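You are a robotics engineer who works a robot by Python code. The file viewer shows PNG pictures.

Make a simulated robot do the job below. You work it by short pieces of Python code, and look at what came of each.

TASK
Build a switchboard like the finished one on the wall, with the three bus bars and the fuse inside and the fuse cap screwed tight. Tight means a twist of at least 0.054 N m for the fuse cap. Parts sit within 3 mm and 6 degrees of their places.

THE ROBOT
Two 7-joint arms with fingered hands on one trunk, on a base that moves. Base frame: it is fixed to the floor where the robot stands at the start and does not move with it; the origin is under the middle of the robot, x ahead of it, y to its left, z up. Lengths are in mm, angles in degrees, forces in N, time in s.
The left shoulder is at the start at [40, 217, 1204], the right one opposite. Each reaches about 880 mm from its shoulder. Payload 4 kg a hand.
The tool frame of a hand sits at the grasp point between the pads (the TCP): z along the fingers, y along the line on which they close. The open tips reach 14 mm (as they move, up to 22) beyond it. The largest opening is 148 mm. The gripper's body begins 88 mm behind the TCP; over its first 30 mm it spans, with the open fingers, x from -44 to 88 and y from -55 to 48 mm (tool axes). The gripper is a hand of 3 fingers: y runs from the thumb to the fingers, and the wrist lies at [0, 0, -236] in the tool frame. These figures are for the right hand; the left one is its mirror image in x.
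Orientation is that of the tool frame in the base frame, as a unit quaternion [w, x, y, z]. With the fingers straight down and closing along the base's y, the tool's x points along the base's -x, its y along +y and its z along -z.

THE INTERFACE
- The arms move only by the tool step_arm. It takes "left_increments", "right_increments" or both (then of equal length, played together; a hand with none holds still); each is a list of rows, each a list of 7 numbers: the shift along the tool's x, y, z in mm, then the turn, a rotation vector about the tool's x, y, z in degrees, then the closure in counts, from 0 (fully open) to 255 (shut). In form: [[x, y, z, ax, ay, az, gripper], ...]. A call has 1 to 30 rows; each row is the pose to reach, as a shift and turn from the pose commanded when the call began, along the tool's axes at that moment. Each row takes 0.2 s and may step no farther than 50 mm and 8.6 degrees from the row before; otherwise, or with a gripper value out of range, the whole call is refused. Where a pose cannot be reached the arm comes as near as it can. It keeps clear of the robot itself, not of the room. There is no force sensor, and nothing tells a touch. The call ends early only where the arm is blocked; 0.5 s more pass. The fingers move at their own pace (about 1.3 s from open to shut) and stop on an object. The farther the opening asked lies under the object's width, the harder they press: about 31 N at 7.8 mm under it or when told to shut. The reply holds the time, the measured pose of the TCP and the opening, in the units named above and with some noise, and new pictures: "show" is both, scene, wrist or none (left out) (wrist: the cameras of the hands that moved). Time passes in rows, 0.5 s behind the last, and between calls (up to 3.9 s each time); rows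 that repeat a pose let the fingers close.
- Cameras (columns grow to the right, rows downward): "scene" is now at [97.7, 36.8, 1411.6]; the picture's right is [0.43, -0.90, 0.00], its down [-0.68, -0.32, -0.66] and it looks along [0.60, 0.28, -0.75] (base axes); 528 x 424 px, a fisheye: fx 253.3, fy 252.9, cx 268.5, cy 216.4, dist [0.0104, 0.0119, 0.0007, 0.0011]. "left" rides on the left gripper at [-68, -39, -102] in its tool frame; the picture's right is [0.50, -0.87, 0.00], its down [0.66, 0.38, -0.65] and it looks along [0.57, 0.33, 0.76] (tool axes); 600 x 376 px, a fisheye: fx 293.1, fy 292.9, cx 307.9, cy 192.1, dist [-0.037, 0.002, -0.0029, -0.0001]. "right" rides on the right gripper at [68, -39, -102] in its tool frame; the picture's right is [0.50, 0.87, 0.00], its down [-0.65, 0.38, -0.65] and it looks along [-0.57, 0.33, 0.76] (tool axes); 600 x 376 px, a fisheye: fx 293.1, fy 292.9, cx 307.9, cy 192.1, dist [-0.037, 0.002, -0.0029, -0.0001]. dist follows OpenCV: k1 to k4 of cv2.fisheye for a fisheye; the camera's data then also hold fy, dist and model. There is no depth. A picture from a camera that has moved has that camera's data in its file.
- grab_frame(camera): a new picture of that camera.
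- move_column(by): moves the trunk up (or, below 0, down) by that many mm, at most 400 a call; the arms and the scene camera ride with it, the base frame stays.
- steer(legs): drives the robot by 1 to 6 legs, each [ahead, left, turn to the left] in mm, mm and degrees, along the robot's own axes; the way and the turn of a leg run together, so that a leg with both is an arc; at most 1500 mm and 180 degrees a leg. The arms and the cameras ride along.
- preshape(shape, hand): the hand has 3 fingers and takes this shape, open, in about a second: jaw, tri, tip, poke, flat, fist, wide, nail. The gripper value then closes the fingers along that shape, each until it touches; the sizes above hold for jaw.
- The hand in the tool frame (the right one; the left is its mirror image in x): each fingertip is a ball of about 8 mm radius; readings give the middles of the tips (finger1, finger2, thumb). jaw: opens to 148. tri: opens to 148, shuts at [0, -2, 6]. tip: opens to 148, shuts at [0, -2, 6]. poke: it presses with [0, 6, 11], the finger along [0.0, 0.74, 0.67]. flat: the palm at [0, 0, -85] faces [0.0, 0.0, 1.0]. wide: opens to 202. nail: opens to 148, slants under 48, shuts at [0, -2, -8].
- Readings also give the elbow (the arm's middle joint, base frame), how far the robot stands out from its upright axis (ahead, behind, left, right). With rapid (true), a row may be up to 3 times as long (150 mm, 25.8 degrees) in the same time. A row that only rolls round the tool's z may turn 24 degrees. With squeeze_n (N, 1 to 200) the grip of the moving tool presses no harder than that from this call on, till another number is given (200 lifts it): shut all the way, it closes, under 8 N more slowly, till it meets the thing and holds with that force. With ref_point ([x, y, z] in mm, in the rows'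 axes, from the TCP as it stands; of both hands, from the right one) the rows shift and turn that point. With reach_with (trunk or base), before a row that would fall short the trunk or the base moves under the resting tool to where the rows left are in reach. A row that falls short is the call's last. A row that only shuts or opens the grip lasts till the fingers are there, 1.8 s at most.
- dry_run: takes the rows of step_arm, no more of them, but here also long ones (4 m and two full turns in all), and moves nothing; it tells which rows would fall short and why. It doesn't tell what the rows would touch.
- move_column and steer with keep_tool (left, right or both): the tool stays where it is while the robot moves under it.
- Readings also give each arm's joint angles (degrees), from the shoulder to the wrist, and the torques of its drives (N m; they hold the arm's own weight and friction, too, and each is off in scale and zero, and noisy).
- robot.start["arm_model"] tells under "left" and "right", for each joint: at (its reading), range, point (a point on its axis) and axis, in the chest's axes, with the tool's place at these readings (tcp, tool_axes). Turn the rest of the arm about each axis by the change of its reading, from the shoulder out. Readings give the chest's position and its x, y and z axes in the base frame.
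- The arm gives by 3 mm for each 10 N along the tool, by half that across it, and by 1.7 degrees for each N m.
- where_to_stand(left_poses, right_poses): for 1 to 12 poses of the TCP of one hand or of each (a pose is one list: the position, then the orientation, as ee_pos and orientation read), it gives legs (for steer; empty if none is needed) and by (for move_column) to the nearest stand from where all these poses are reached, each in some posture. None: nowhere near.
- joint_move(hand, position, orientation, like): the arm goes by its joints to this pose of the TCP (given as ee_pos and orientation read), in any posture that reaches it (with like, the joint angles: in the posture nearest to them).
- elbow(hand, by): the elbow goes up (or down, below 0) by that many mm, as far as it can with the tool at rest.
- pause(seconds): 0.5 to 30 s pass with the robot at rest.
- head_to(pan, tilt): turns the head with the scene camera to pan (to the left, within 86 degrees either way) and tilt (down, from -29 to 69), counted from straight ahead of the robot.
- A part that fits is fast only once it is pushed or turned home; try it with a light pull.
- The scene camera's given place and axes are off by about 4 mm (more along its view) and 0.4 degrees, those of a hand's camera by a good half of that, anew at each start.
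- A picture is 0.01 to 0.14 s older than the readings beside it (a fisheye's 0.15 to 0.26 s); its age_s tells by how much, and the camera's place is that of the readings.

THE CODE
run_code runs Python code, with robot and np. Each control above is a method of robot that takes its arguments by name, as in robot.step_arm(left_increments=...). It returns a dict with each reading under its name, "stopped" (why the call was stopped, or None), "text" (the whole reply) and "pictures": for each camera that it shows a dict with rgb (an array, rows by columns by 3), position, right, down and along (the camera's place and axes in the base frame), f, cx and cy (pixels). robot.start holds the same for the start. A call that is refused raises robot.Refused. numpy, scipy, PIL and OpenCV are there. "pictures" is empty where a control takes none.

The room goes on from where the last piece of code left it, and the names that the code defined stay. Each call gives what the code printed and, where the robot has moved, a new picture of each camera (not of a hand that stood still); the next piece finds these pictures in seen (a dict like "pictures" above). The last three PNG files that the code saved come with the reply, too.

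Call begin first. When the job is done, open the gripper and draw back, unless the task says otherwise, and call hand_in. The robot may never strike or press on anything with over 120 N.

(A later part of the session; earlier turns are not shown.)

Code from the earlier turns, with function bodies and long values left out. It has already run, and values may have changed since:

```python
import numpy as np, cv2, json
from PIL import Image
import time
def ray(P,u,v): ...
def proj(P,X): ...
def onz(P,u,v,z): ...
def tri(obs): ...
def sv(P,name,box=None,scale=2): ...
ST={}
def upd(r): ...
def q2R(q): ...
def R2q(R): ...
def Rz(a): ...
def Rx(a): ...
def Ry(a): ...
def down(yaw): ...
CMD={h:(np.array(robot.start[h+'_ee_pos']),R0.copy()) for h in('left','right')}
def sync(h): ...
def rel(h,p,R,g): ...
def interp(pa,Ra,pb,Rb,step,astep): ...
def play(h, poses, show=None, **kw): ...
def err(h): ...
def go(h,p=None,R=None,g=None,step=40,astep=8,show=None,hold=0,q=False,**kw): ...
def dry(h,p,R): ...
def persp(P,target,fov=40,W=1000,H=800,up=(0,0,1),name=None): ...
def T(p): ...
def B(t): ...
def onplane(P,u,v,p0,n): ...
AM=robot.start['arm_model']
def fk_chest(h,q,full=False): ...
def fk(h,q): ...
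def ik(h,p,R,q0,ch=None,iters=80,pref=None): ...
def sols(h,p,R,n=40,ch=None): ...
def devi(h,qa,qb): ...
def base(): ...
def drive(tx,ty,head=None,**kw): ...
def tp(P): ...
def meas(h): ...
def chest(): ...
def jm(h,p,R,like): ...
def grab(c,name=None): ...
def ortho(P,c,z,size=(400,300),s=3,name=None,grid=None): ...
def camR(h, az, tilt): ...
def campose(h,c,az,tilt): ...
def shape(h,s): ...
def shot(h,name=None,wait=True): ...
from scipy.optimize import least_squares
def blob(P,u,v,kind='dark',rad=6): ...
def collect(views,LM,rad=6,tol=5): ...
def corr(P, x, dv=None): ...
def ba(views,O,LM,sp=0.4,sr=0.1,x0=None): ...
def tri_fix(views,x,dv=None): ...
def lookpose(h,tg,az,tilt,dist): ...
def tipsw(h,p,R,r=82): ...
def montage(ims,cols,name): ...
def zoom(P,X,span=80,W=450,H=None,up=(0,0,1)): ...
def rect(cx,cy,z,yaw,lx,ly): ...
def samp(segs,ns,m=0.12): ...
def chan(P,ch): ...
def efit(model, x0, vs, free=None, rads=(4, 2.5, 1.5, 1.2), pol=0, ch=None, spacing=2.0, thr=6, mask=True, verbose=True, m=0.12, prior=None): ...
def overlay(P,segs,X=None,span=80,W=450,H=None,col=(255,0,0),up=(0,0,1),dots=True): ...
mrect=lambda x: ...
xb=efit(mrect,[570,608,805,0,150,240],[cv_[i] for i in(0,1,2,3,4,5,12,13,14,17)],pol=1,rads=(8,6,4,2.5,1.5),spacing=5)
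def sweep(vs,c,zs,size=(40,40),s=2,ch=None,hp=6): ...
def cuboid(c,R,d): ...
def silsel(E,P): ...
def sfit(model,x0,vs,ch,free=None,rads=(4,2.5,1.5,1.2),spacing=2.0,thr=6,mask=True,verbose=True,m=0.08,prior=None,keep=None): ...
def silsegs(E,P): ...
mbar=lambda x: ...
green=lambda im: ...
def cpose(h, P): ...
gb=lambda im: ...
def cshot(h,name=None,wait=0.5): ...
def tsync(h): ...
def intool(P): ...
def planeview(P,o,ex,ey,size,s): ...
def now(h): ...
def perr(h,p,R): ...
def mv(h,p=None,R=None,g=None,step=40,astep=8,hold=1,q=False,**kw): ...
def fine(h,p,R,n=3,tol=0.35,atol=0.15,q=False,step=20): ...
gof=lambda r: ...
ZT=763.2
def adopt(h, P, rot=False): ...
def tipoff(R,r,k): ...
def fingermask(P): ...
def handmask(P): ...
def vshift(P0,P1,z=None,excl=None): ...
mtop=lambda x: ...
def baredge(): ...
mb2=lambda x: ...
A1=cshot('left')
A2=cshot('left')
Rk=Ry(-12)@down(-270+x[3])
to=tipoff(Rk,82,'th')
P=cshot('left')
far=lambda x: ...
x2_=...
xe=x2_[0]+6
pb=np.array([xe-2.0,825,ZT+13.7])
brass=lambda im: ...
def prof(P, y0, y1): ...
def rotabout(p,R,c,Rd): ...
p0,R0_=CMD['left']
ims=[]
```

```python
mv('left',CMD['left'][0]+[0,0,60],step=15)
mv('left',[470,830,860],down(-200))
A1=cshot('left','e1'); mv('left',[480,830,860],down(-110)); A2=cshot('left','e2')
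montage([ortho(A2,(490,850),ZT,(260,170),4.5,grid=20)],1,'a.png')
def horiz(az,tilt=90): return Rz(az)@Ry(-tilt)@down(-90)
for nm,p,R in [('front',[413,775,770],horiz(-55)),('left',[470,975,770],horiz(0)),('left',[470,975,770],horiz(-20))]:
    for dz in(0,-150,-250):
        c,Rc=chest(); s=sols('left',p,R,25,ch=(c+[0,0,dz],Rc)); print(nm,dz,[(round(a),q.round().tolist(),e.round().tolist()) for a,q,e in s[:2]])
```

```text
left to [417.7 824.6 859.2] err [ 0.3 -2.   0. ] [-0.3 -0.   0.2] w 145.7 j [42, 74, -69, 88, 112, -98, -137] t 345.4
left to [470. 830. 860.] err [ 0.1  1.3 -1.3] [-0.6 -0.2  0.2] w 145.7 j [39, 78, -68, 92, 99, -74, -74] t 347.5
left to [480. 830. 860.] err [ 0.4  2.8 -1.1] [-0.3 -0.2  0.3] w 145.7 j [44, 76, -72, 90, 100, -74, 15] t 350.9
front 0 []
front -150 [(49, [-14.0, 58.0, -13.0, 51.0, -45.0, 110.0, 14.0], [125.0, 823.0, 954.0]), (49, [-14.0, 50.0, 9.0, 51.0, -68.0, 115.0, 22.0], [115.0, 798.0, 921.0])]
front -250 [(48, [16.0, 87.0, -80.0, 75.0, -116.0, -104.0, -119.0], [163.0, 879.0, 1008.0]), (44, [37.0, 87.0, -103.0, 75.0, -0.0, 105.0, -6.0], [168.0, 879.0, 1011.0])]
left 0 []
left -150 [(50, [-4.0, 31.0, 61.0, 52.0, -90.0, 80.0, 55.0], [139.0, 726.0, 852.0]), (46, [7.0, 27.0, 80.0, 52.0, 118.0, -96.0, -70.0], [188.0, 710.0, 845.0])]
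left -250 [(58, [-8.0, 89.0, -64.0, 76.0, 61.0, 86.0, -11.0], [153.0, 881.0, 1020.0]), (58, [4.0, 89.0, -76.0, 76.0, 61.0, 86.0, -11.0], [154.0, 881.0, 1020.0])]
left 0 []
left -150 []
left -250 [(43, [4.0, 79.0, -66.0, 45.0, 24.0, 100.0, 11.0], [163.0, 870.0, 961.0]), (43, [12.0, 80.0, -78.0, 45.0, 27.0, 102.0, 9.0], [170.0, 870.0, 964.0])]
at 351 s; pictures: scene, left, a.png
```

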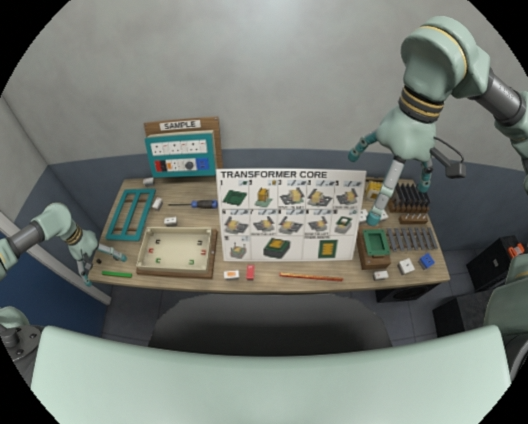

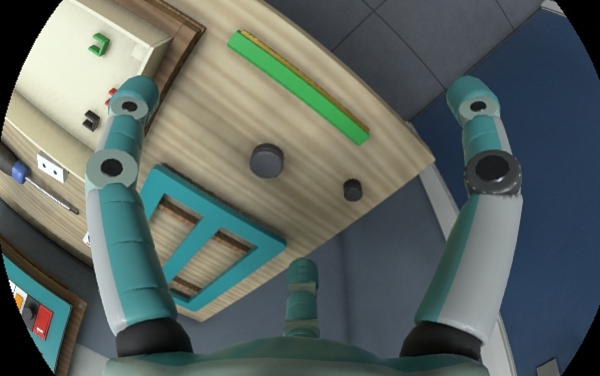

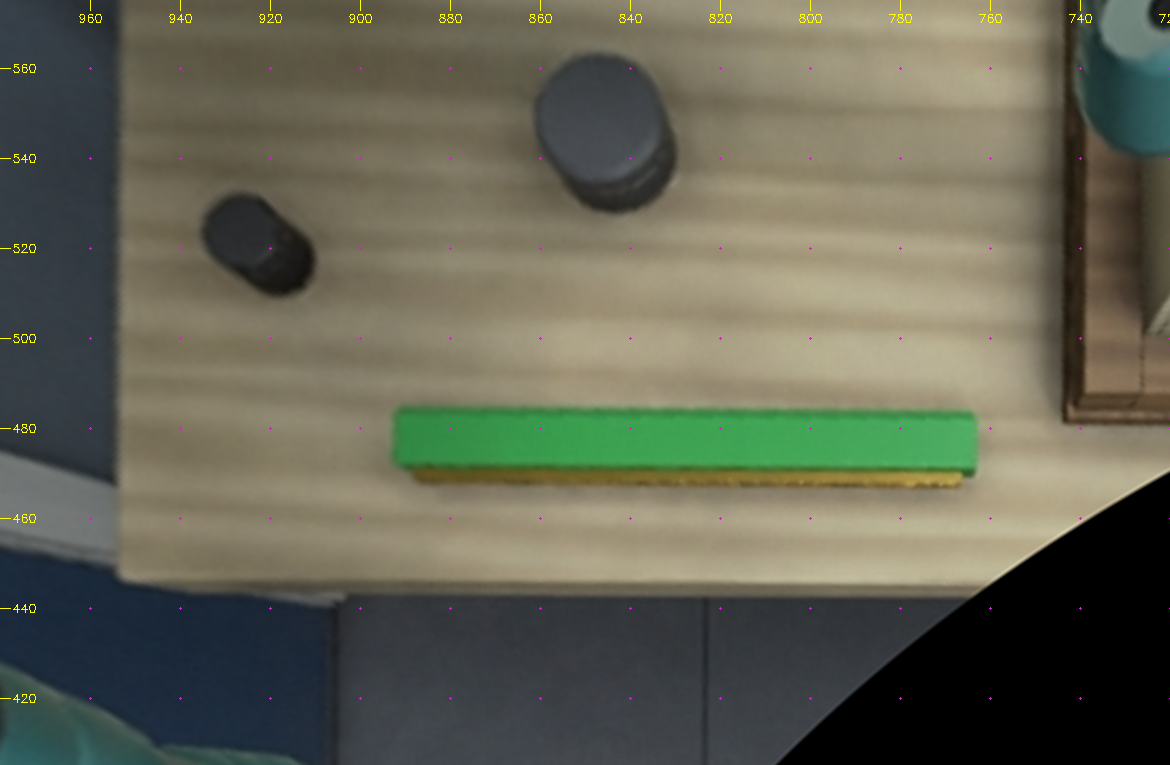

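```python
def column(by,**kw):
    r=upd(robot.move_column(by=float(by),**kw)); tsync('left'); sync('right'); print('column',r['stopped'],r['trunk travel left (down, up)'],chest()[0]); return r
mv('left',[470,790,900],down(-270))
column(-200,keep_tool='left')
def simpath(h,wps,q=None,ch=None,n=12):
    q=np.array(ST[h+'_joint angles'] if q is None else q,float); p,R=fk(h,q) if ch is None else wps[0]; out=[]
    for pb,Rb in wps:
        worst=0
        for a,b in interp(p,R,np.array(pb,float),Rb,25,5):
            q,e,el=ik(h,a,b,q,ch); worst=max(worst,e)
        p,R=np.array(pb,float),Rb; out.append((round(worst),q.round().astype(int).tolist(),el.round().tolist()))
    return out
print(ST['left_joint angles'],meas('right')[0])
Rv=down(-270)
for az in(0,-15):
  for tilt in(70,85):
    print(az,tilt,simpath('left',[([470,975,860],down(-90)),([470,975,860],horiz(az,35)),([470,975,860],horiz(az,tilt)),([470,975,770],horiz(az,tilt))]))
```

```text
left to [470. 790. 900.] err [ 1.9  0.9 -0.2] [-0.5  0.1  0.1] w 145.7 j [41, 79, -64, 102, 101, -83, -132] t 355.8
column None [-274.0, 232.0] [ 104.8  302.7 1104. ]
[66.1, 85.0, -57.7, 109.4, 133.2, -121.8, -113.4] [ 478.3   99.7 1001. ]
0 70 [(0, [66, 84, -64, 70, 123, -111, 22], [208.0, 877.0, 1092.0]), (0, [63, 105, -83, 90, 123, -44, -12], [87.0, 877.0, 1139.0]), (0, [119, 120, -129, 91, 151, -26, -69], [11.0, 846.0, 1010.0]), (1, [139, 126, -145, 80, 149, -33, -76], [31.0, 822.0, 935.0])]
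0 85 [(0, [66, 84, -64, 70, 123, -111, 22], [208.0, 877.0, 1092.0]), (0, [63, 105, -83, 90, 123, -44, -12], [87.0, 877.0, 1139.0]), (0, [141, 132, -134, 85, 156, -38, -80], [16.0, 805.0, 917.0]), (0, [154, 137, -142, 70, 158, -49, -89], [51.0, 778.0, 865.0])]
-15 70 [(0, [66, 84, -64, 70, 123, -111, 22], [208.0, 877.0, 1092.0]), (0, [64, 102, -83, 80, 142, -56, -37], [104.0, 880.0, 1130.0]), (0, [131, 117, -133, 74, 162, -57, -70], [48.0, 853.0, 995.0]), (0, [154, 125, -145, 61, 152, -67, -72], [80.0, 826.0, 919.0])]
-15 85 [(0, [66, 84, -64, 70, 123, -111, 22], [208.0, 877.0, 1092.0]), (0, [64, 102, -83, 80, 142, -56, -37], [104.0, 880.0, 1130.0]), (0, [152, 127, -135, 66, 162, -71, -72], [68.0, 821.0, 915.0]), (0, [167, 131, -143, 46, 162, -84, -79], [115.0, 804.0, 879.0])]
at 360 s; pictures: scene, right, left
```

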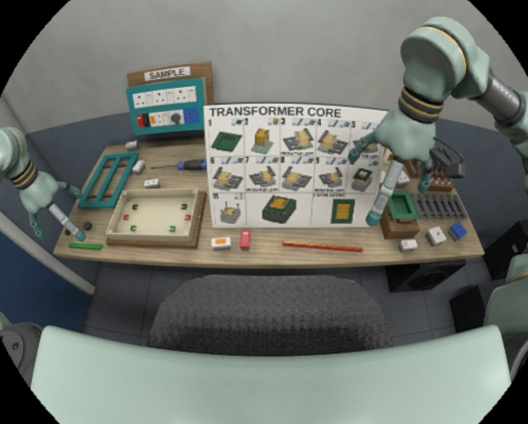

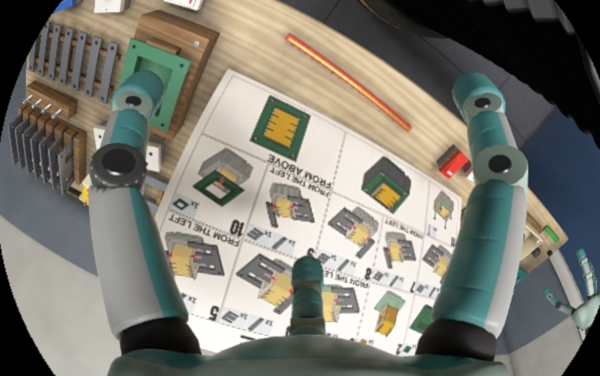

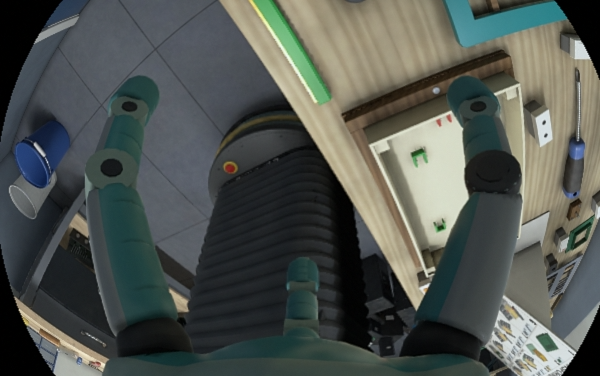

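```python
for az in(45,55,65):
  for tilt in(70,85):
    print(az,tilt,simpath('left',[([470,800,860],down(-180)),([450,850,860],down(-90+az)),([440,860,860],horiz(az,35)),([431,870,860],horiz(az,tilt)),([431,870,770],horiz(az,tilt))])[1:])
```

```text
45 70 [(0, [65, 90, -67, 103, 124, -107, 92], [172.0, 882.0, 1105.0]), (0, [62, 102, -79, 132, 70, -82, 112], [103.0, 880.0, 1134.0]), (0, [54, 97, -104, 140, 16, -106, 158], [128.0, 883.0, 1108.0]), (4, [39, 85, -102, 127, 10, -110, 170], [177.0, 878.0, 1055.0])]
45 85 [(0, [65, 90, -67, 103, 124, -107, 92], [172.0, 882.0, 1105.0]), (0, [62, 102, -79, 132, 70, -82, 112], [103.0, 880.0, 1134.0]), (25, [37, 89, -99, 134, 10, -129, 170], [164.0, 881.0, 1072.0]), (16, [-13, 74, -49, 119, -6, -117, 168], [136.0, 861.0, 982.0])]
55 70 [(0, [66, 90, -68, 103, 124, -107, 102], [172.0, 882.0, 1105.0]), (0, [60, 98, -76, 132, 76, -95, 127], [127.0, 882.0, 1124.0]), (0, [48, 90, -93, 140, 36, -126, 169], [164.0, 882.0, 1086.0]), (9, [8, 79, -62, 127, 24, -122, 170], [171.0, 871.0, 1015.0])]
55 85 [(0, [66, 90, -68, 103, 124, -107, 102], [172.0, 882.0, 1105.0]), (0, [60, 98, -76, 132, 76, -95, 127], [127.0, 882.0, 1124.0]), (17, [-14, 79, -36, 134, 21, -138, 170], [147.0, 872.0, 1015.0]), (0, [-9, 68, -46, 119, 6, -128, 168], [141.0, 848.0, 949.0])]
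65 70 [(0, [66, 90, -68, 103, 124, -107, 112], [172.0, 882.0, 1105.0]), (0, [60, 94, -73, 131, 83, -107, 141], [151.0, 883.0, 1111.0]), (22, [-9, 77, -23, 138, 52, -146, 170], [156.0, 870.0, 1011.0]), (0, [-6, 69, -37, 126, 33, -133, 165], [153.0, 851.0, 956.0])]
65 85 [(0, [66, 90, -68, 103, 124, -107, 112], [172.0, 882.0, 1105.0]), (0, [60, 94, -73, 131, 83, -107, 141], [151.0, 883.0, 1111.0]), (20, [-9, 69, -31, 132, 33, -153, 170], [148.0, 853.0, 959.0]), (0, [-4, 62, -43, 117, 18, -141, 170], [152.0, 830.0, 916.0])]
at 360 s; pictures: none, as the robot has not moved
```

```python
c0,Rc0=chest(); rg=np.array(AM['left']['range']); res=[]
t0=time.time()
for bx,by in((0,0),(0,200),(-100,100),(-100,350)):
  for dz in(0,120,220):
    ch=(c0+[bx,by,dz],Rc0); q0,e,_=ik('left',[470,800,860],down(-200),[50,80,-62,100,115,-100,-50],ch)
    if e>1: continue
    for nm,az,p in(('f',55,[431,870]),('f',40,[431,870]),('f',-55,[431,770]),('f',-40,[431,770]),('l',0,[475,970]),('l',20,[475,970])):
        o=simpath('left',[([470,800,860],down(-200)),(p+[860],down(-90+az)),(p+[840],horiz(az,75)),(p+[770],horiz(az,75))],q0,ch)
        qs=np.array([a[1] for a in o]); res.append((max(a[0] for a in o),-int(np.min(np.minimum(qs-rg[:,0],rg[:,1]-qs))),bx,by,dz,nm,az,o[-1][1]))
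res.sort(); print(time.time()-t0)
for r_ in res[:14]: print(r_)
```

```text
18.34955596923828
(0, -46, -100, 100, 120, 'l', 0, [-11, 43, 4, 68, -26, 23, 56])
(0, -43, -100, 350, 220, 'f', -55, [32, 39, -98, 69, 38, 44, -13])
(0, -43, -100, 350, 220, 'f', -40, [-2, 28, -38, 78, -15, 20, 25])
(0, -33, -100, 350, 120, 'f', -55, [27, 51, -80, 96, 42, 21, -10])
(0, -33, 0, 0, 220, 'l', 20, [-3, 30, 31, 35, -42, 43, 38])
(0, -28, -100, 350, 120, 'l', 0, [11, 54, -66, 102, -43, -61, 134])
(0, -28, -100, 350, 220, 'l', 0, [-1, 36, -43, 76, -79, -40, 144])
(0, -27, -100, 350, 120, 'f', -40, [-3, 38, -39, 103, -22, -1, 49])
(0, -23, -100, 100, 220, 'l', 0, [13, 41, -44, 25, 18, 55, 17])
(0, -22, -100, 350, 220, 'l', 20, [16, 35, -75, 78, -31, -83, 150])
(0, -22, 0, 200, 220, 'f', -55, [27, 53, -107, 67, 28, 69, -18])
(0, -22, 0, 200, 220, 'f', -40, [-19, 39, -23, 76, -23, 43, 22])
(0, -20, -100, 350, 120, 'l', 20, [30, 46, -92, 103, -9, -104, 152])
(0, -17, -100, 100, 0, 'l', 20, [44, 82, -97, 105, -24, -65, 155])
at 360 s; pictures: none, as the robot has not moved
```

```python
mv('left',[470,700,950],down(-230))
column(215)
drive(103,503); tsync('left')
mv('left',[560,680,930],down(-240)); A1=cshot('left')
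xb2=efit(mrect,xb,[A1],pol=1,rads=(8,6,4,2.5,1.5),spacing=5,free=[0,1,2,3]); print(xb2-xb)
mv('left',[600,660,930],down(-270)); A1=cshot('left')
xb2=efit(mrect,xb,[A1],pol=1,rads=(8,6,4,2.5,1.5),spacing=5,free=[0,1,2,3]); print(xb2-xb)
shape('left','nail')
mv('left',[480,850,850],down(-270),g=gof(24)); A1=cshot('left')
x=efit(mrect,[472.5,826,771.2,0.3,12,126],[A1],pol=1,ch=green,rads=(6,4,2,1.5),free=[0,1,3])
Image.fromarray(overlay(A1,mrect(x),span=170,W=800)).save('a.png')
```

```text
left to [470. 700. 950.] err [-0.4 -0.8  0.2] [ 0.3 -0.3 -0.1] w 145.7 j [83, 77, -65, 121, 149, -136, -44] t 361.1
column None [-489.0, 17.0] [ 105.6  302.3 1318.9]
base [100.9 510.7   9.1] None t 366.7
left to [560. 680. 930.] err [-0.3 -1.3  0.1] [ 0.1  0.  -0.3] w 145.7 j [54, 36, -67, 106, 104, -120, -46] t 369.7
fit [570.57, 608.49, 805.91, -0.3, 149.75, 240.08] n [138] of 138 med 0.07
[ 0.2  0.4 -0.1 -0.1  0.   0. ]
left to [600. 660. 930.] err [-2.7 -1.3  1.2] [ 0.1  0.1 -0. ] w 145.7 j [55, 30, -64, 97, 103, -124, -79] t 371.6
fit [570.68, 607.72, 806.45, -0.23, 149.75, 240.08] n [134] of 138 med 0.11
[ 0.3 -0.4  0.4  0.   0.   0. ]
left to [480. 850. 850.] err [-1.8 -1.6  0.7] [0.1 0.2 0.1] w 45.0 j [27, 58, -52, 111, 87, -100, -105] t 375.0
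fit [476.01, 828.1, 771.2, 0.15, 12.0, 126.0] n [32] of 90 med 0.1
at 376 s; pictures: scene, right, left, a.png
```

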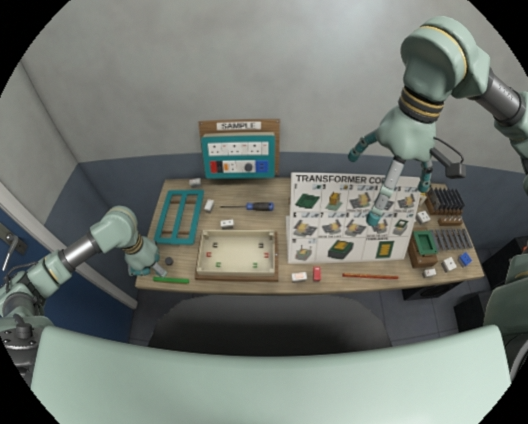

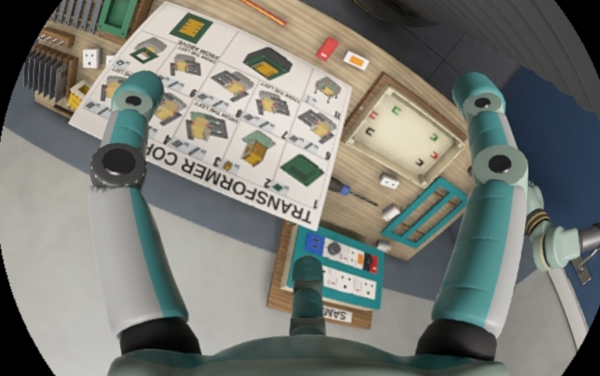

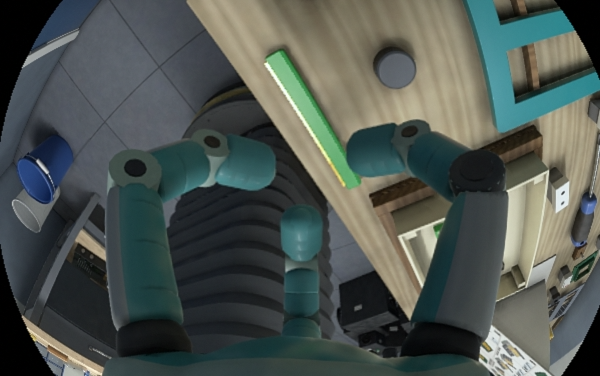

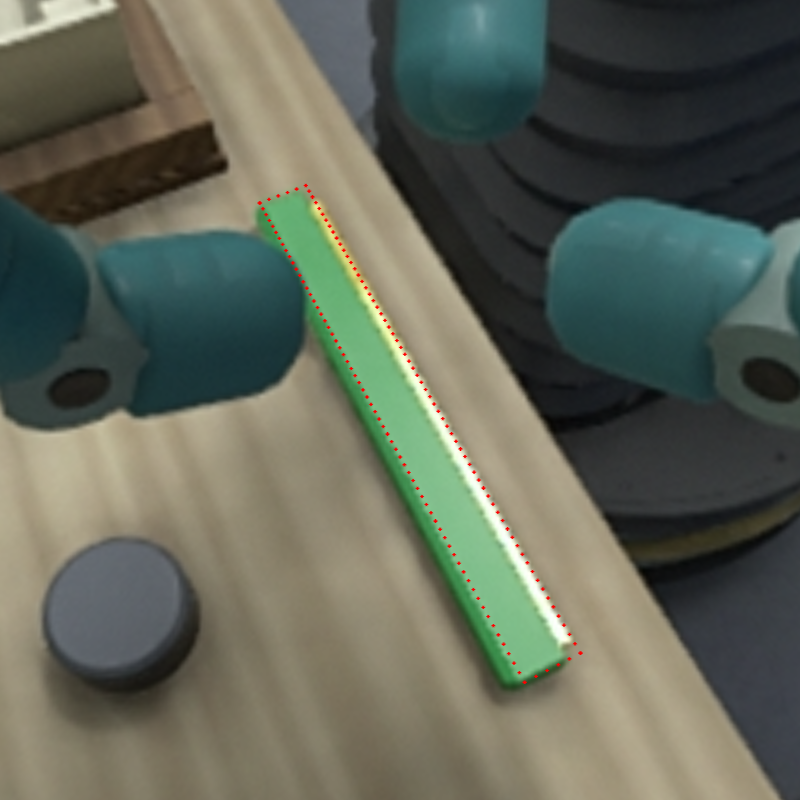

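```python
adopt('left',A1)
mv('left',[470.8,868,785],down(-269.8),step=15,g=gof(23))
P=cshot('left'); print(P['tips'])
for z in(772,768,766,764,762.5):
    mv('left',[470.8,868,z],step=4,hold=2)
P=cshot('left')
Image.fromarray(zoom(P,[474,860,767],span=130,W=800)).save('a.png')
```

```text
left to [470.8 868.  785. ] err [-0.  -0.  -0.3] [ 0.1  0.2 -0.1] w 30.6 j [20, 55, -49, 101, 78, -90, -116] t 377.0
[[-19.2  12.   -8.7]
 [ 19.9  11.7  -7.9]
 [ -0.2 -22.8  -8.7]]
left to [470.8 868.  772. ] err [-0.3  0.5  0.1] [ 0.2  0.2 -0.2] w 30.6 j [20, 54, -50, 98, 77, -88, -118] t 378.7
left to [470.8 868.  768. ] err [1.6 0.9 1.5] [ 0.1  0.1 -0.1] w 30.6 j [20, 53, -50, 98, 76, -88, -118] t 379.4
left to [470.8 868.  766. ] err [ 1.2  0.6 -0. ] [ 0.1  0.  -0.1] w 30.6 j [19, 53, -50, 97, 76, -87, -119] t 380.1
left to [470.8 868.  764. ] err [ 1.4 -0.4 -0.6] [ 0.1  0.1 -0.1] w 30.6 j [19, 53, -50, 97, 76, -87, -119] t 380.8
left to [470.8 868.  762.5] err [ 0.6 -0.8 -0.3] [ 0.1  0.1 -0.1] w 30.6 j [19, 53, -50, 97, 76, -87, -119] t 381.5
at 382 s; pictures: scene, left, a.png
```

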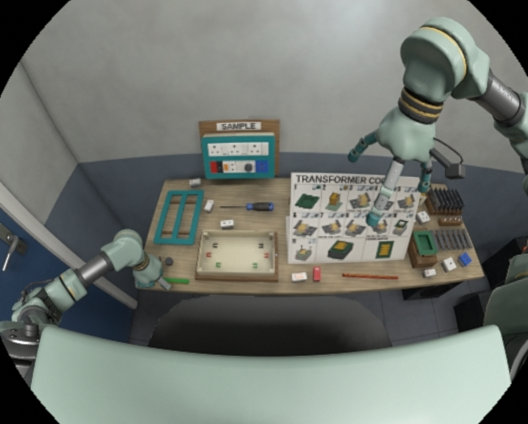

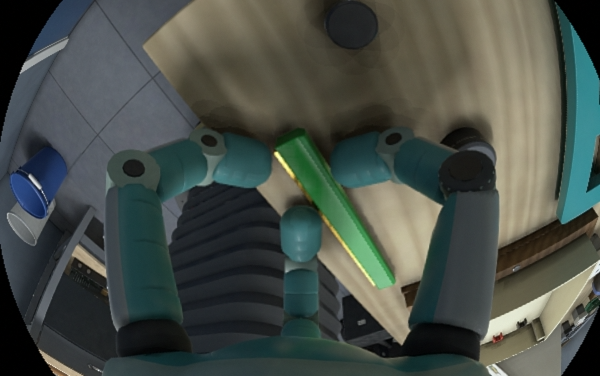

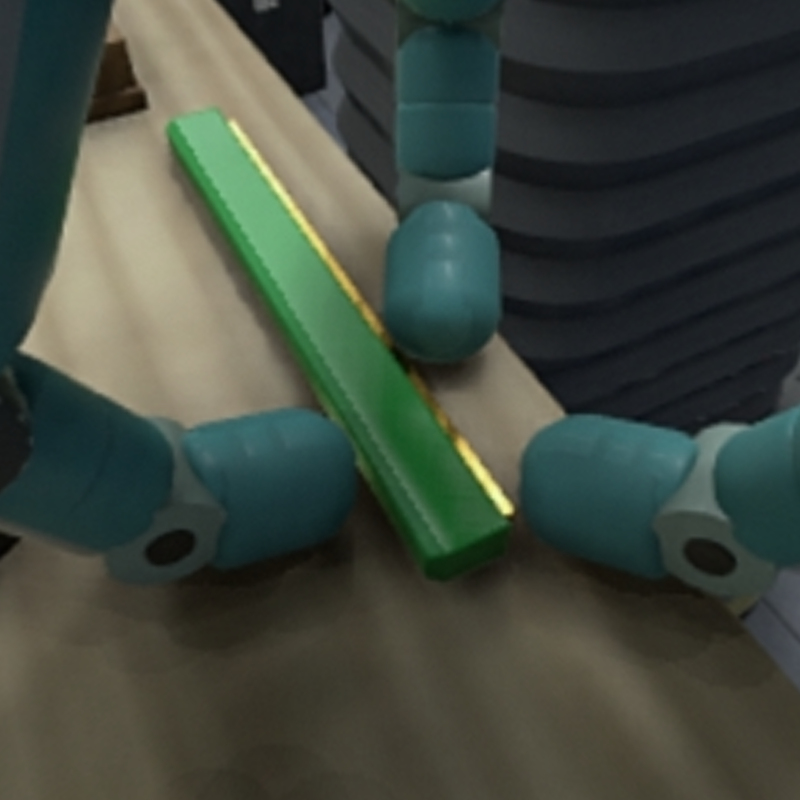

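```python
prev=cshot('left',wait=0)
for z in(761.5,760.5,759.5):
    mv('left',[470.8,866,z],step=4,hold=1); P=cshot('left'); print(vshift(prev,P,z=ZT).round(2).tolist(),ST['left_fingertips']); prev=P
    if P['tool'][0][2]-z>1.6: break
```

```text
left to [470.8 866.  761.5] err [ 0.4  0.4 -0.7] [ 0.1  0.1 -0.1] w 30.6 j [19, 53, -50, 97, 75, -87, -119] t 382.8
[-0.19, -2.14, -0.59] [[-19.2, 12.0, -8.7], [19.9, 11.7, -7.9], [-0.2, -22.8, -8.7]]
left to [470.8 866.  760.5] err [ 0.4  0.8 -0.1] [ 0.1  0.1 -0.1] w 30.6 j [19, 53, -50, 97, 75, -87, -119] t 383.8
[-0.08, 0.6, -0.83] [[-19.2, 12.0, -8.7], [19.9, 11.7, -7.9], [-0.2, -22.8, -8.7]]
left to [470.8 866.  759.5] err [-0.4  1.  -0.4] [ 0.1  0.1 -0.1] w 30.6 j [19, 52, -50, 96, 75, -86, -119] t 384.8
[-0.03, 0.41, -1.16] [[-20.4, 12.5, -7.6], [20.5, 12.1, -9.0], [-0.2, -22.8, -8.7]]
at 385 s; pictures: scene
```

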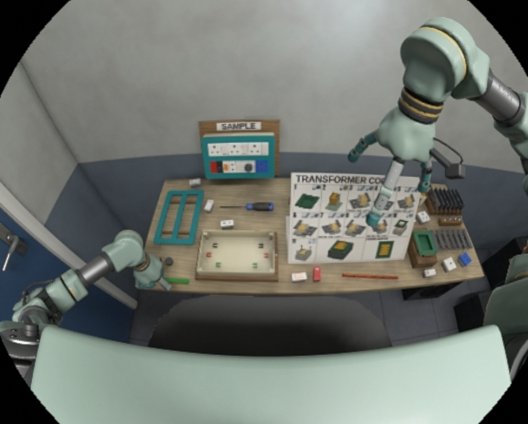

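```python
mv('left',[470.8,866,760.3],hold=0)
mv('left',g=gof(13),squeeze_n=8,hold=4); print(ST['left_fingertips']); a=cshot('left')
mv('left',[470.8,866,775],step=4); print(ST['left_fingertips']); b=cshot('left')
montage([zoom(P,P['tool'][0]+[5,-15,5],span=130,W=650) for P in(a,b)],2,'a.png')
```

```text
left to [470.8 866.  760.3] err [-0.5  0.7 -1.3] [ 0.1  0.1 -0.1] w 30.6 j [19, 52, -50, 96, 75, -86, -119] t 385.6
left to [470.8 866.  760.3] err [1.1 1.4 0.8] [ 0.2 -0.  -0.1] w 21.2 j [19, 53, -50, 96, 75, -86, -119] t 387.1
[[-13.6, 9.7, -10.8], [13.6, 9.3, -10.8], [0.0, -18.9, -9.2]]
left to [470.8 866.  775. ] err [-0.1  2.3  0.8] [ 0.2  0.  -0.1] w 16.6 j [20, 54, -50, 99, 77, -88, -117] t 388.8
[[-10.9, 8.4, -9.9], [10.7, 8.1, -10.1], [0.1, -17.3, -7.2]]
at 389 s; pictures: scene, left, a.png
```

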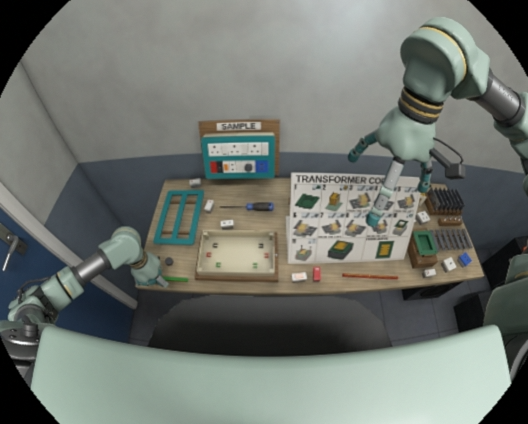

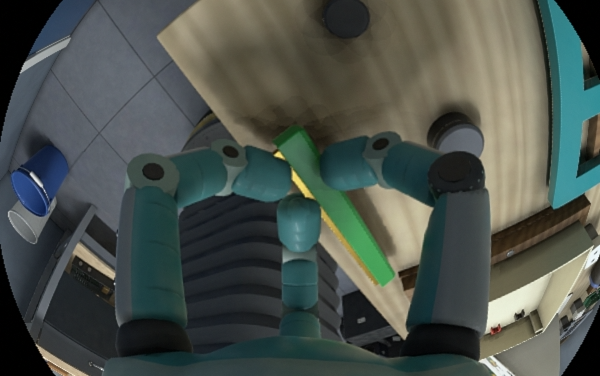

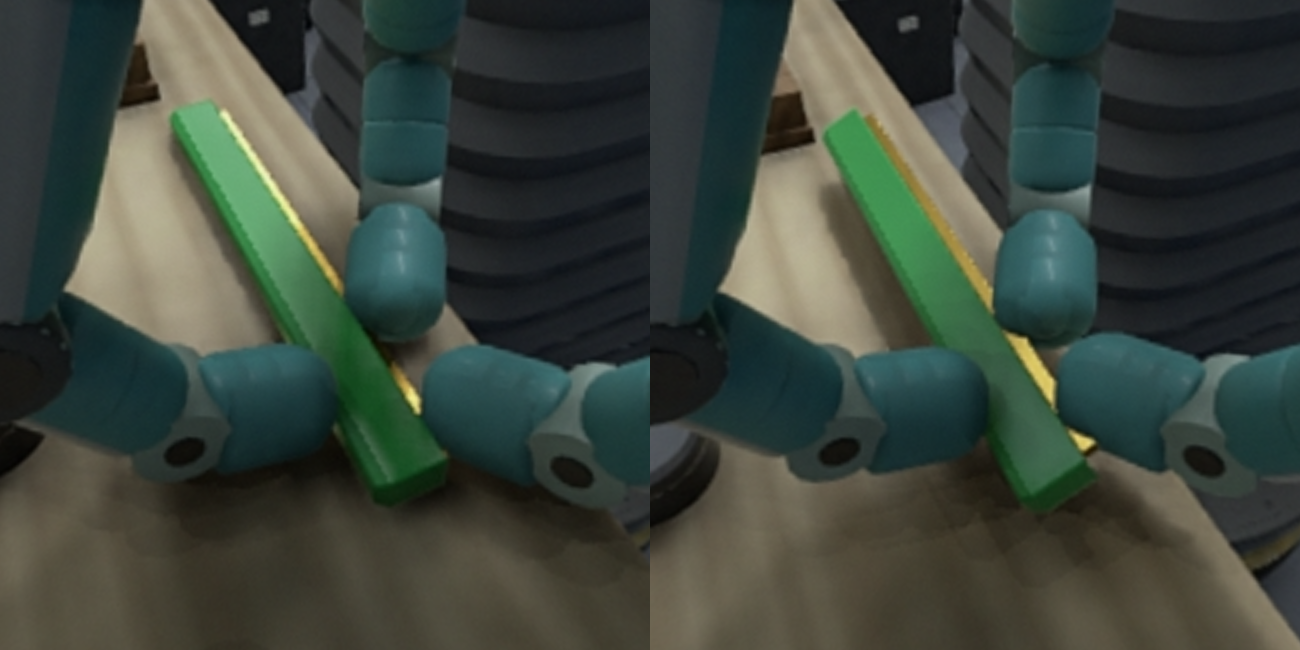

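```python
def zpix(P,X,span,W,u,v,H=None,up=(0,0,1)):
    H=H or W; o=np.array(P['position']);a=np.array(X,float)-o;dist=np.linalg.norm(a);a/=dist
    r=np.cross(a,up);r/=np.linalg.norm(r);d=np.cross(a,r); f=W/2/(span/2/dist)
    return proj(P,o+a+(u-W/2)/f*r+(v-H/2)/f*d)
mv('left',[470.8,866,800],step=6); print(ST['left_fingertips']); b=cshot('left'); Q=intool(b)
Xe=b['tool'][0]+[5,20,8]; Xf=b['tool'][0]+[5,-100,8]
montage([zoom(b,Xe,span=40,W=700),zoom(b,Xf,span=50,W=700)],2,'a.png')
```

```text
left to [470.8 866.  800. ] err [ 0.1  0.3 -0.6] [ 0.1  0.1 -0.1] w 16.5 j [21, 56, -50, 103, 80, -91, -114] t 390.6
[[-9.7, 7.5, -10.0], [10.7, 8.1, -10.1], [0.1, -17.3, -7.2]]
at 391 s; pictures: scene, left, a.png
```

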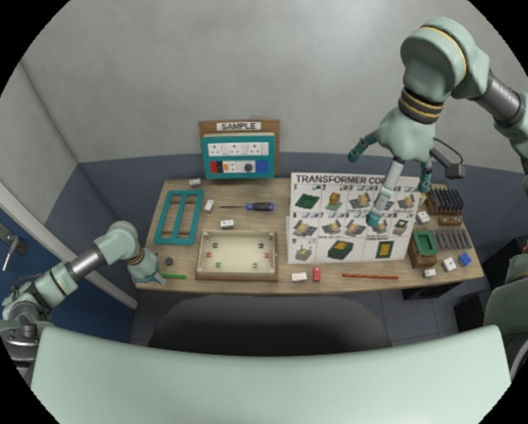

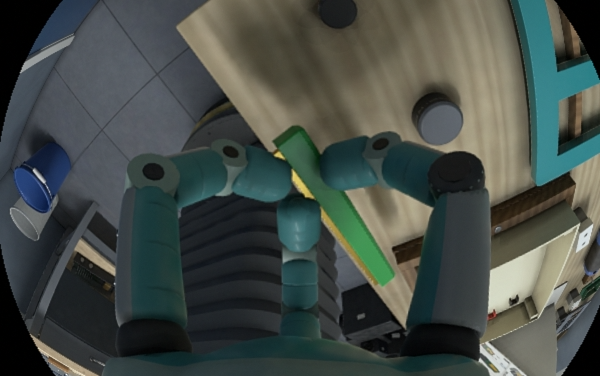

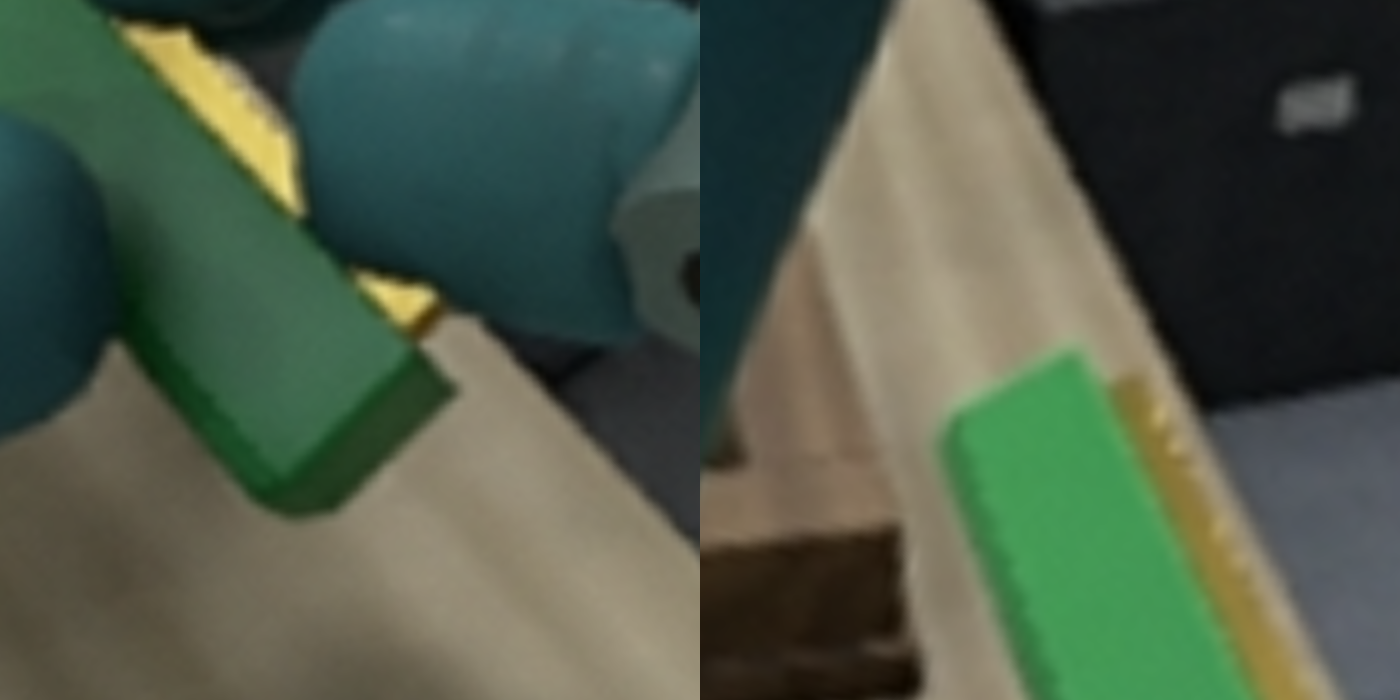

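```python
pk=[(zpix(b,Xe,40,700,410,345),[-63.5,6,-4]),(zpix(b,Xe,40,700,283,485),[-63.5,-4.5,-4]),(zpix(b,Xe,40,700,458,388),[-63.5,6,4]),(zpix(b,Xe,40,700,335,508),[-63.5,-4.5,4]),(zpix(b,Xf,50,700,375,347),[63.5,6,-4]),(zpix(b,Xf,50,700,255,420),[63.5,-4.5,-4])]
def f(x):
    R=Rz(x[3])@Ry(x[4])@Rx(x[5]); return np.r_[np.concatenate([proj(Q,x[:3]+R@np.array(m))-uv for uv,m in pk]),(x[:3]+R@np.array([-42,0,0]))[2]*0.5+2.5*0.5]
s=least_squares(f,[42,-5,-5,0,0,-25]); print(s.x,s.fun); xh=s.x
```

```text
[ 40.4  -6.   -1.4   0.4  -1.7 -27.3] [-0.  -0.7  0.3  0.5 -0.1  0.4 -0.1 -0.1 -0.2 -0.1  0.2  0.  -0.1]
at 391 s; pictures: none, as the robot has not moved
```

```python
mv('left',[470,840,840],step=8)
mv('left',[460,800,840],down(-145),step=15,astep=6)
print(ST['left_fingertips'])
print(dry('left',[445,780,820],horiz(-55,63)))
print(simpath('left',[([445,780,820],horiz(-55,63)),([436,765,772],horiz(-55,63))]))
print(simpath('left',[([460,800,840],down(-130)),([445,780,820],horiz(-40,63)),([436,765,772],horiz(-40,63))]))
```

```text
left to [470. 840. 840.] err [ 0.9  1.  -1.6] [ 0.2  0.1 -0.1] w 16.5 j [26, 57, -52, 111, 85, -99, -104] t 392.9
left to [460. 800. 840.] err [0.8 1.6 0.8] [-0.  -0.2  0. ] w 16.3 j [24, 53, -51, 115, 84, -106, 29] t 397.6
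[[-9.7, 7.3, -10.6], [9.6, 7.1, -10.2], [0.1, -17.3, -7.2]]
every row is in reach
left fingertips at the last pose, as now bent (base frame): [[298.0, 842.0, 831.0], [313.0, 855.0, 831.0], [300.0, 854.0, 807.0]]
[(0, [-19, 48, -15, 93, 135, -42, -90], [91.0, 991.0, 1076.0]), (0, [-17, 41, -16, 85, 135, -45, -96], [91.0, 959.0, 1044.0])]
[(0, [24, 52, -50, 114, 85, -107, 43], [262.0, 995.0, 1105.0]), (0, [-13, 61, -44, 101, 40, 15, -10], [125.0, 1032.0, 1125.0]), (0, [-9, 55, -50, 92, 35, 20, -10], [130.0, 1009.0, 1091.0])]
at 398 s; pictures: scene, left
```

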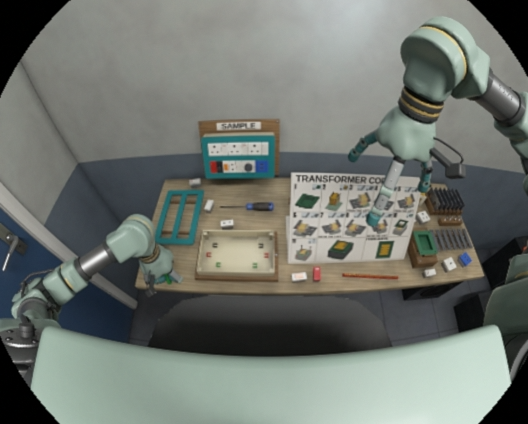

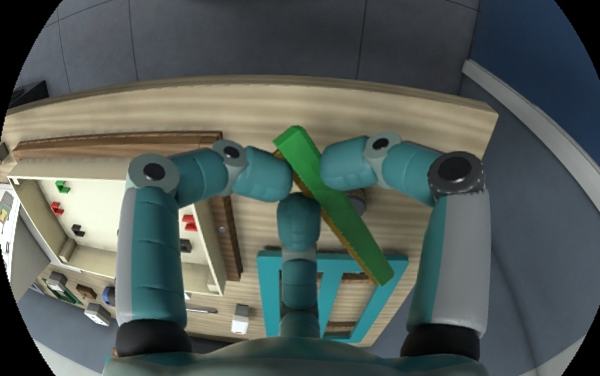

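```python
Rh=horiz(-55,63)
mv('left',[442,775,830],Rh,step=10,astep=4); print(ST['left_fingertips'])
mv('left',[436,765,790],step=8)
b=cshot('left'); Q=intool(b)
mb3=lambda x: cuboid(x[:3],Rz(x[3])@Ry(x[4])@Rx(x[5]),[127,12,8])
Xe=b['tool'][0]+b['tool'][1]@np.array([20,-6,0])
Image.fromarray(overlay(b,[(b['tool'][0]+b['tool'][1]@e[0],b['tool'][0]+b['tool'][1]@e[1]) for e in mb3(xh)],X=Xe,span=150,W=1000,H=700)).save('a.png')
Rb=b['tool'][1]@Rz(xh[3])@Ry(xh[4])@Rx(xh[5]); print(Rb.round(3).tolist(), b['tool'][0]+b['tool'][1]@xh[:3])
```

```text
left to [442. 775. 830.] err [-0.4  1.9 -1.3] [ 0.2 -0.1  0. ] w 16.1 j [-22, 49, -13, 98, 132, -40, -87] t 401.4
[[-8.7, 6.5, -11.6], [9.5, 7.3, -11.5], [0.1, -17.3, -7.2]]
left to [436. 765. 790.] err [ 0.3  4.  -0.1] [ 0.1 -0.1  0.1] w 16.0 j [-20, 43, -14, 90, 132, -44, -92] t 403.0
[[0.835, 0.002, 0.55], [0.55, 0.004, -0.835], [-0.004, 1.0, 0.003]] [467.  795.6 785.4]
at 403 s; pictures: scene, left, a.png
```

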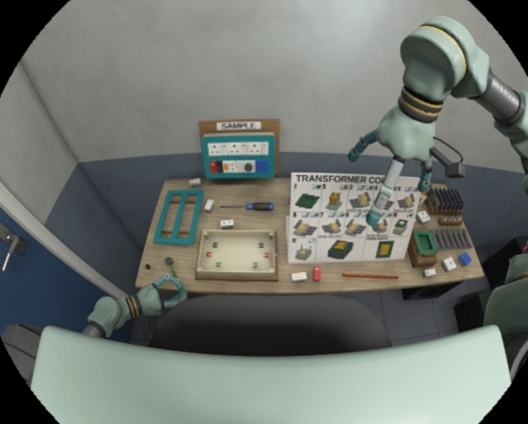

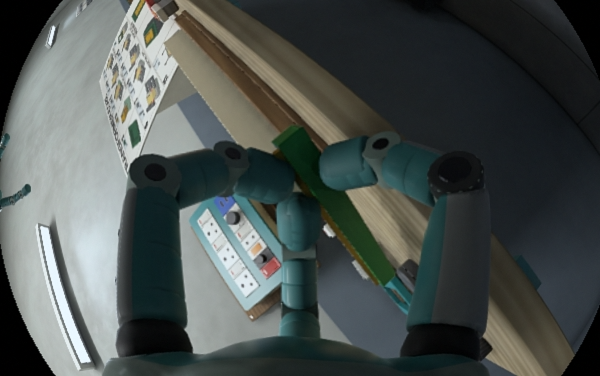

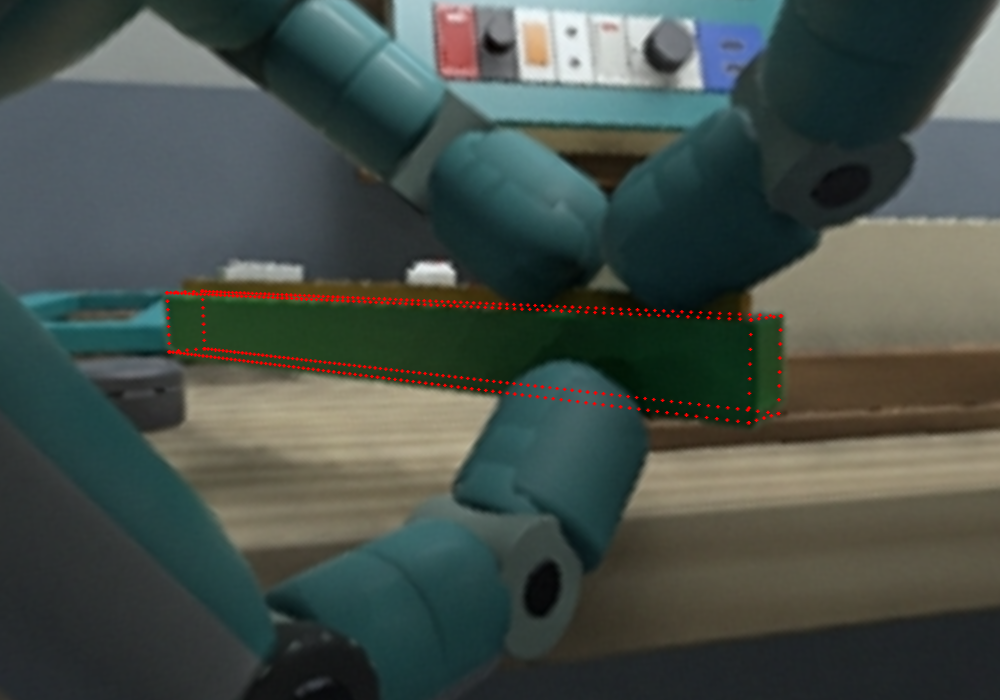

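```python
ims=[]
for z in(777,775,774,773,772):
    mv('left',[436,765,z],step=4); P=cshot('left'); ims.append(zoom(P,P['tool'][0]+P['tool'][1]@np.array([20,-6,0]),span=130,W=700,H=300)); print(ST['left_fingertips'],(P['tool'][0]+P['tool'][1]@xh[:3])[2]-6)
montage(ims,2,'a.png')
```

```text
left to [436. 765. 777.] err [-0.3  2.1 -0.2] [ 0.1 -0.1  0.1] w 16.0 j [-19, 41, -14, 87, 132, -46, -93] t 404.6
[[-8.7, 6.5, -11.6], [9.5, 7.3, -11.5], [0.1, -17.3, -7.2]] 766.3732001844738
left to [436. 765. 775.] err [-0.7  1.7  0.6] [ 0.2 -0.1  0.1] w 16.0 j [-19, 41, -14, 87, 132, -46, -93] t 405.7
[[-8.7, 6.5, -11.6], [9.5, 7.3, -11.5], [0.1, -17.3, -7.2]] 764.7810941108763
left to [436. 765. 774.] err [-0.7  1.6  0.4] [ 0.1 -0.   0.1] w 16.0 j [-19, 41, -14, 87, 132, -46, -94] t 406.7
[[-8.7, 6.5, -11.6], [9.5, 7.3, -11.5], [0.1, -17.3, -7.2]] 763.8016123580572
left to [436. 765. 773.] err [-1.   1.1  0.2] [ 0.1 -0.1 -0.1] w 16.0 j [-18, 41, -14, 86, 132, -46, -94] t 407.7
[[-8.7, 6.5, -11.6], [9.5, 7.3, -11.5], [0.1, -17.3, -7.2]] 762.484371405745
left to [436. 765. 772.] err [0.3 0.9 0.1] [ 0.1 -0.1 -0. ] w 16.0 j [-18, 41, -14, 86, 132, -46, -94] t 408.8
[[-8.7, 6.5, -11.6], [9.5, 7.3, -11.5], [0.1, -17.3, -7.2]] 761.3283824136528
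at 409 s; pictures: scene, left, a.png
```

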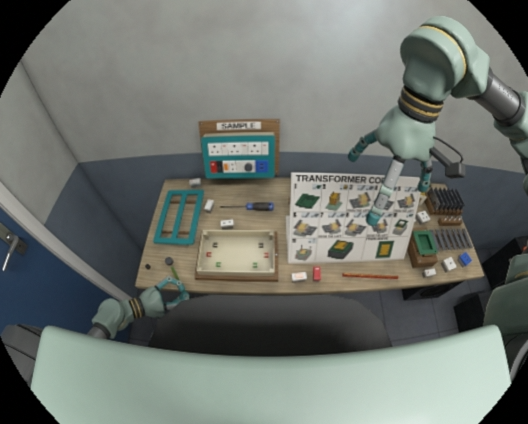

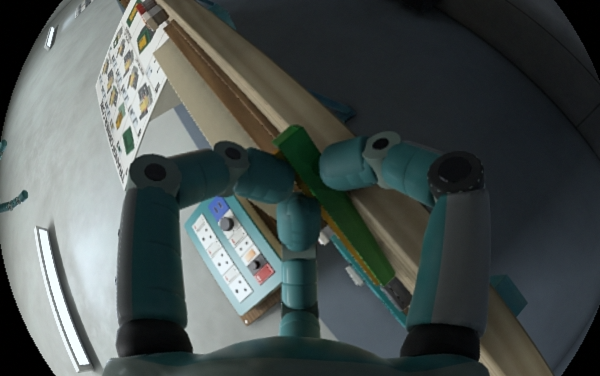

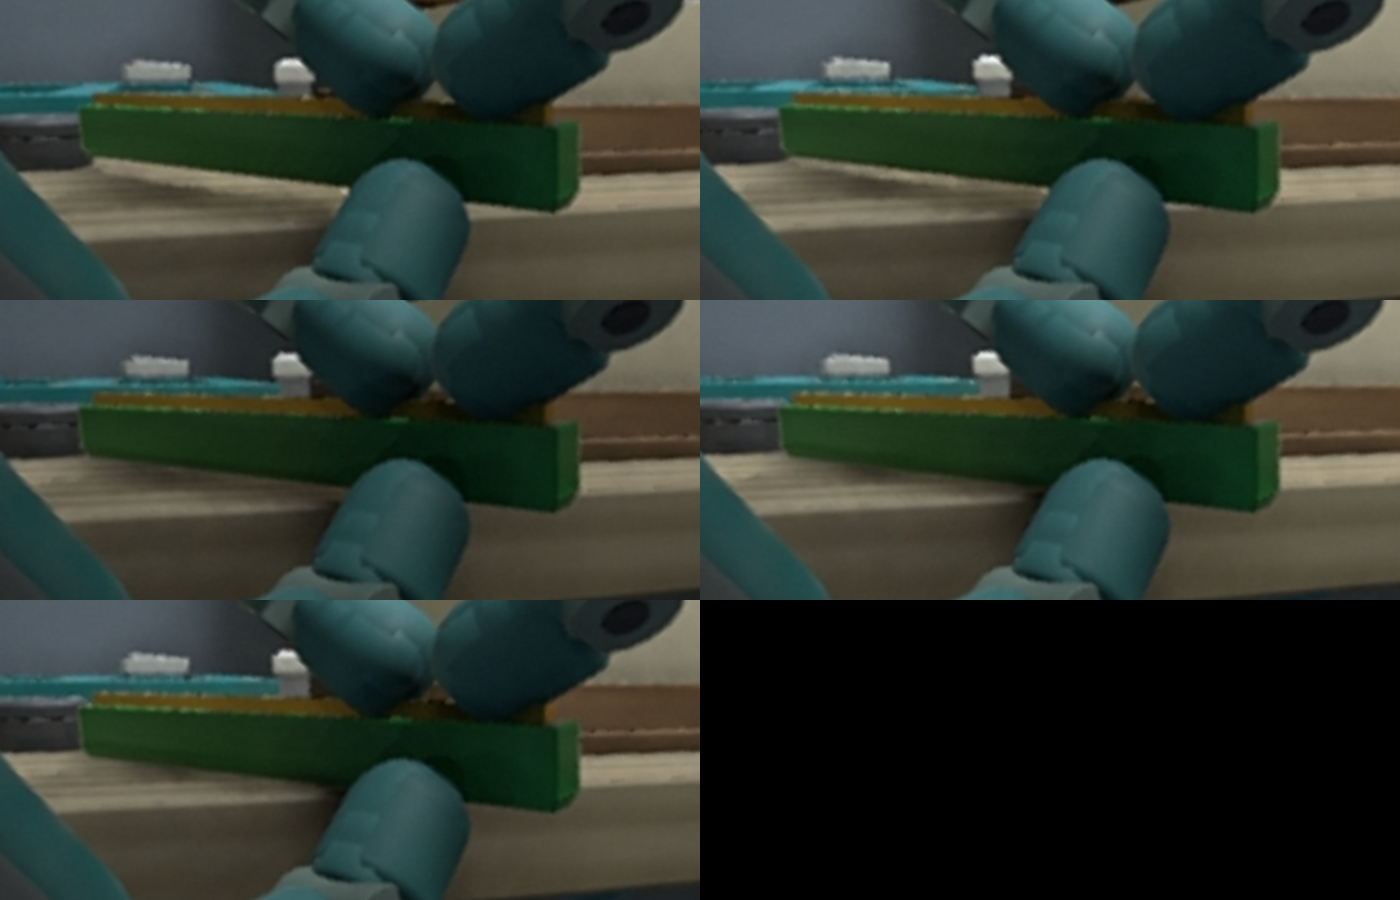

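```python
ZT=761.2; TIPZ=14
ims=[]
for z in(771.3,770.6):
    mv('left',[436,765,z],step=4); P=cshot('left'); ims.append(zoom(P,P['tool'][0]+P['tool'][1]@np.array([20,-6,0]),span=130,W=1200,H=450)); print(ST['left_fingertips'],(P['tool'][0]+P['tool'][1]@xh[:3])[2]-6)
montage(ims,1,'a.png')
```

```text
left to [436.  765.  771.3] err [ 0.8  1.9 -0. ] [ 0.2 -0.2 -0. ] w 16.0 j [-18, 40, -14, 86, 132, -47, -94] t 409.8
[[-8.7, 6.5, -11.6], [10.5, 8.5, -11.3], [0.1, -17.3, -7.2]] 760.6885561274771
left to [436.  765.  770.6] err [0.7 1.9 0.5] [ 0.3 -0.2 -0. ] w 16.0 j [-18, 40, -14, 86, 132, -46, -94] t 410.8
[[-8.7, 6.5, -11.6], [10.5, 8.5, -11.3], [0.1, -17.3, -7.2]] 760.6629456454573
at 411 s; pictures: scene, a.png
```

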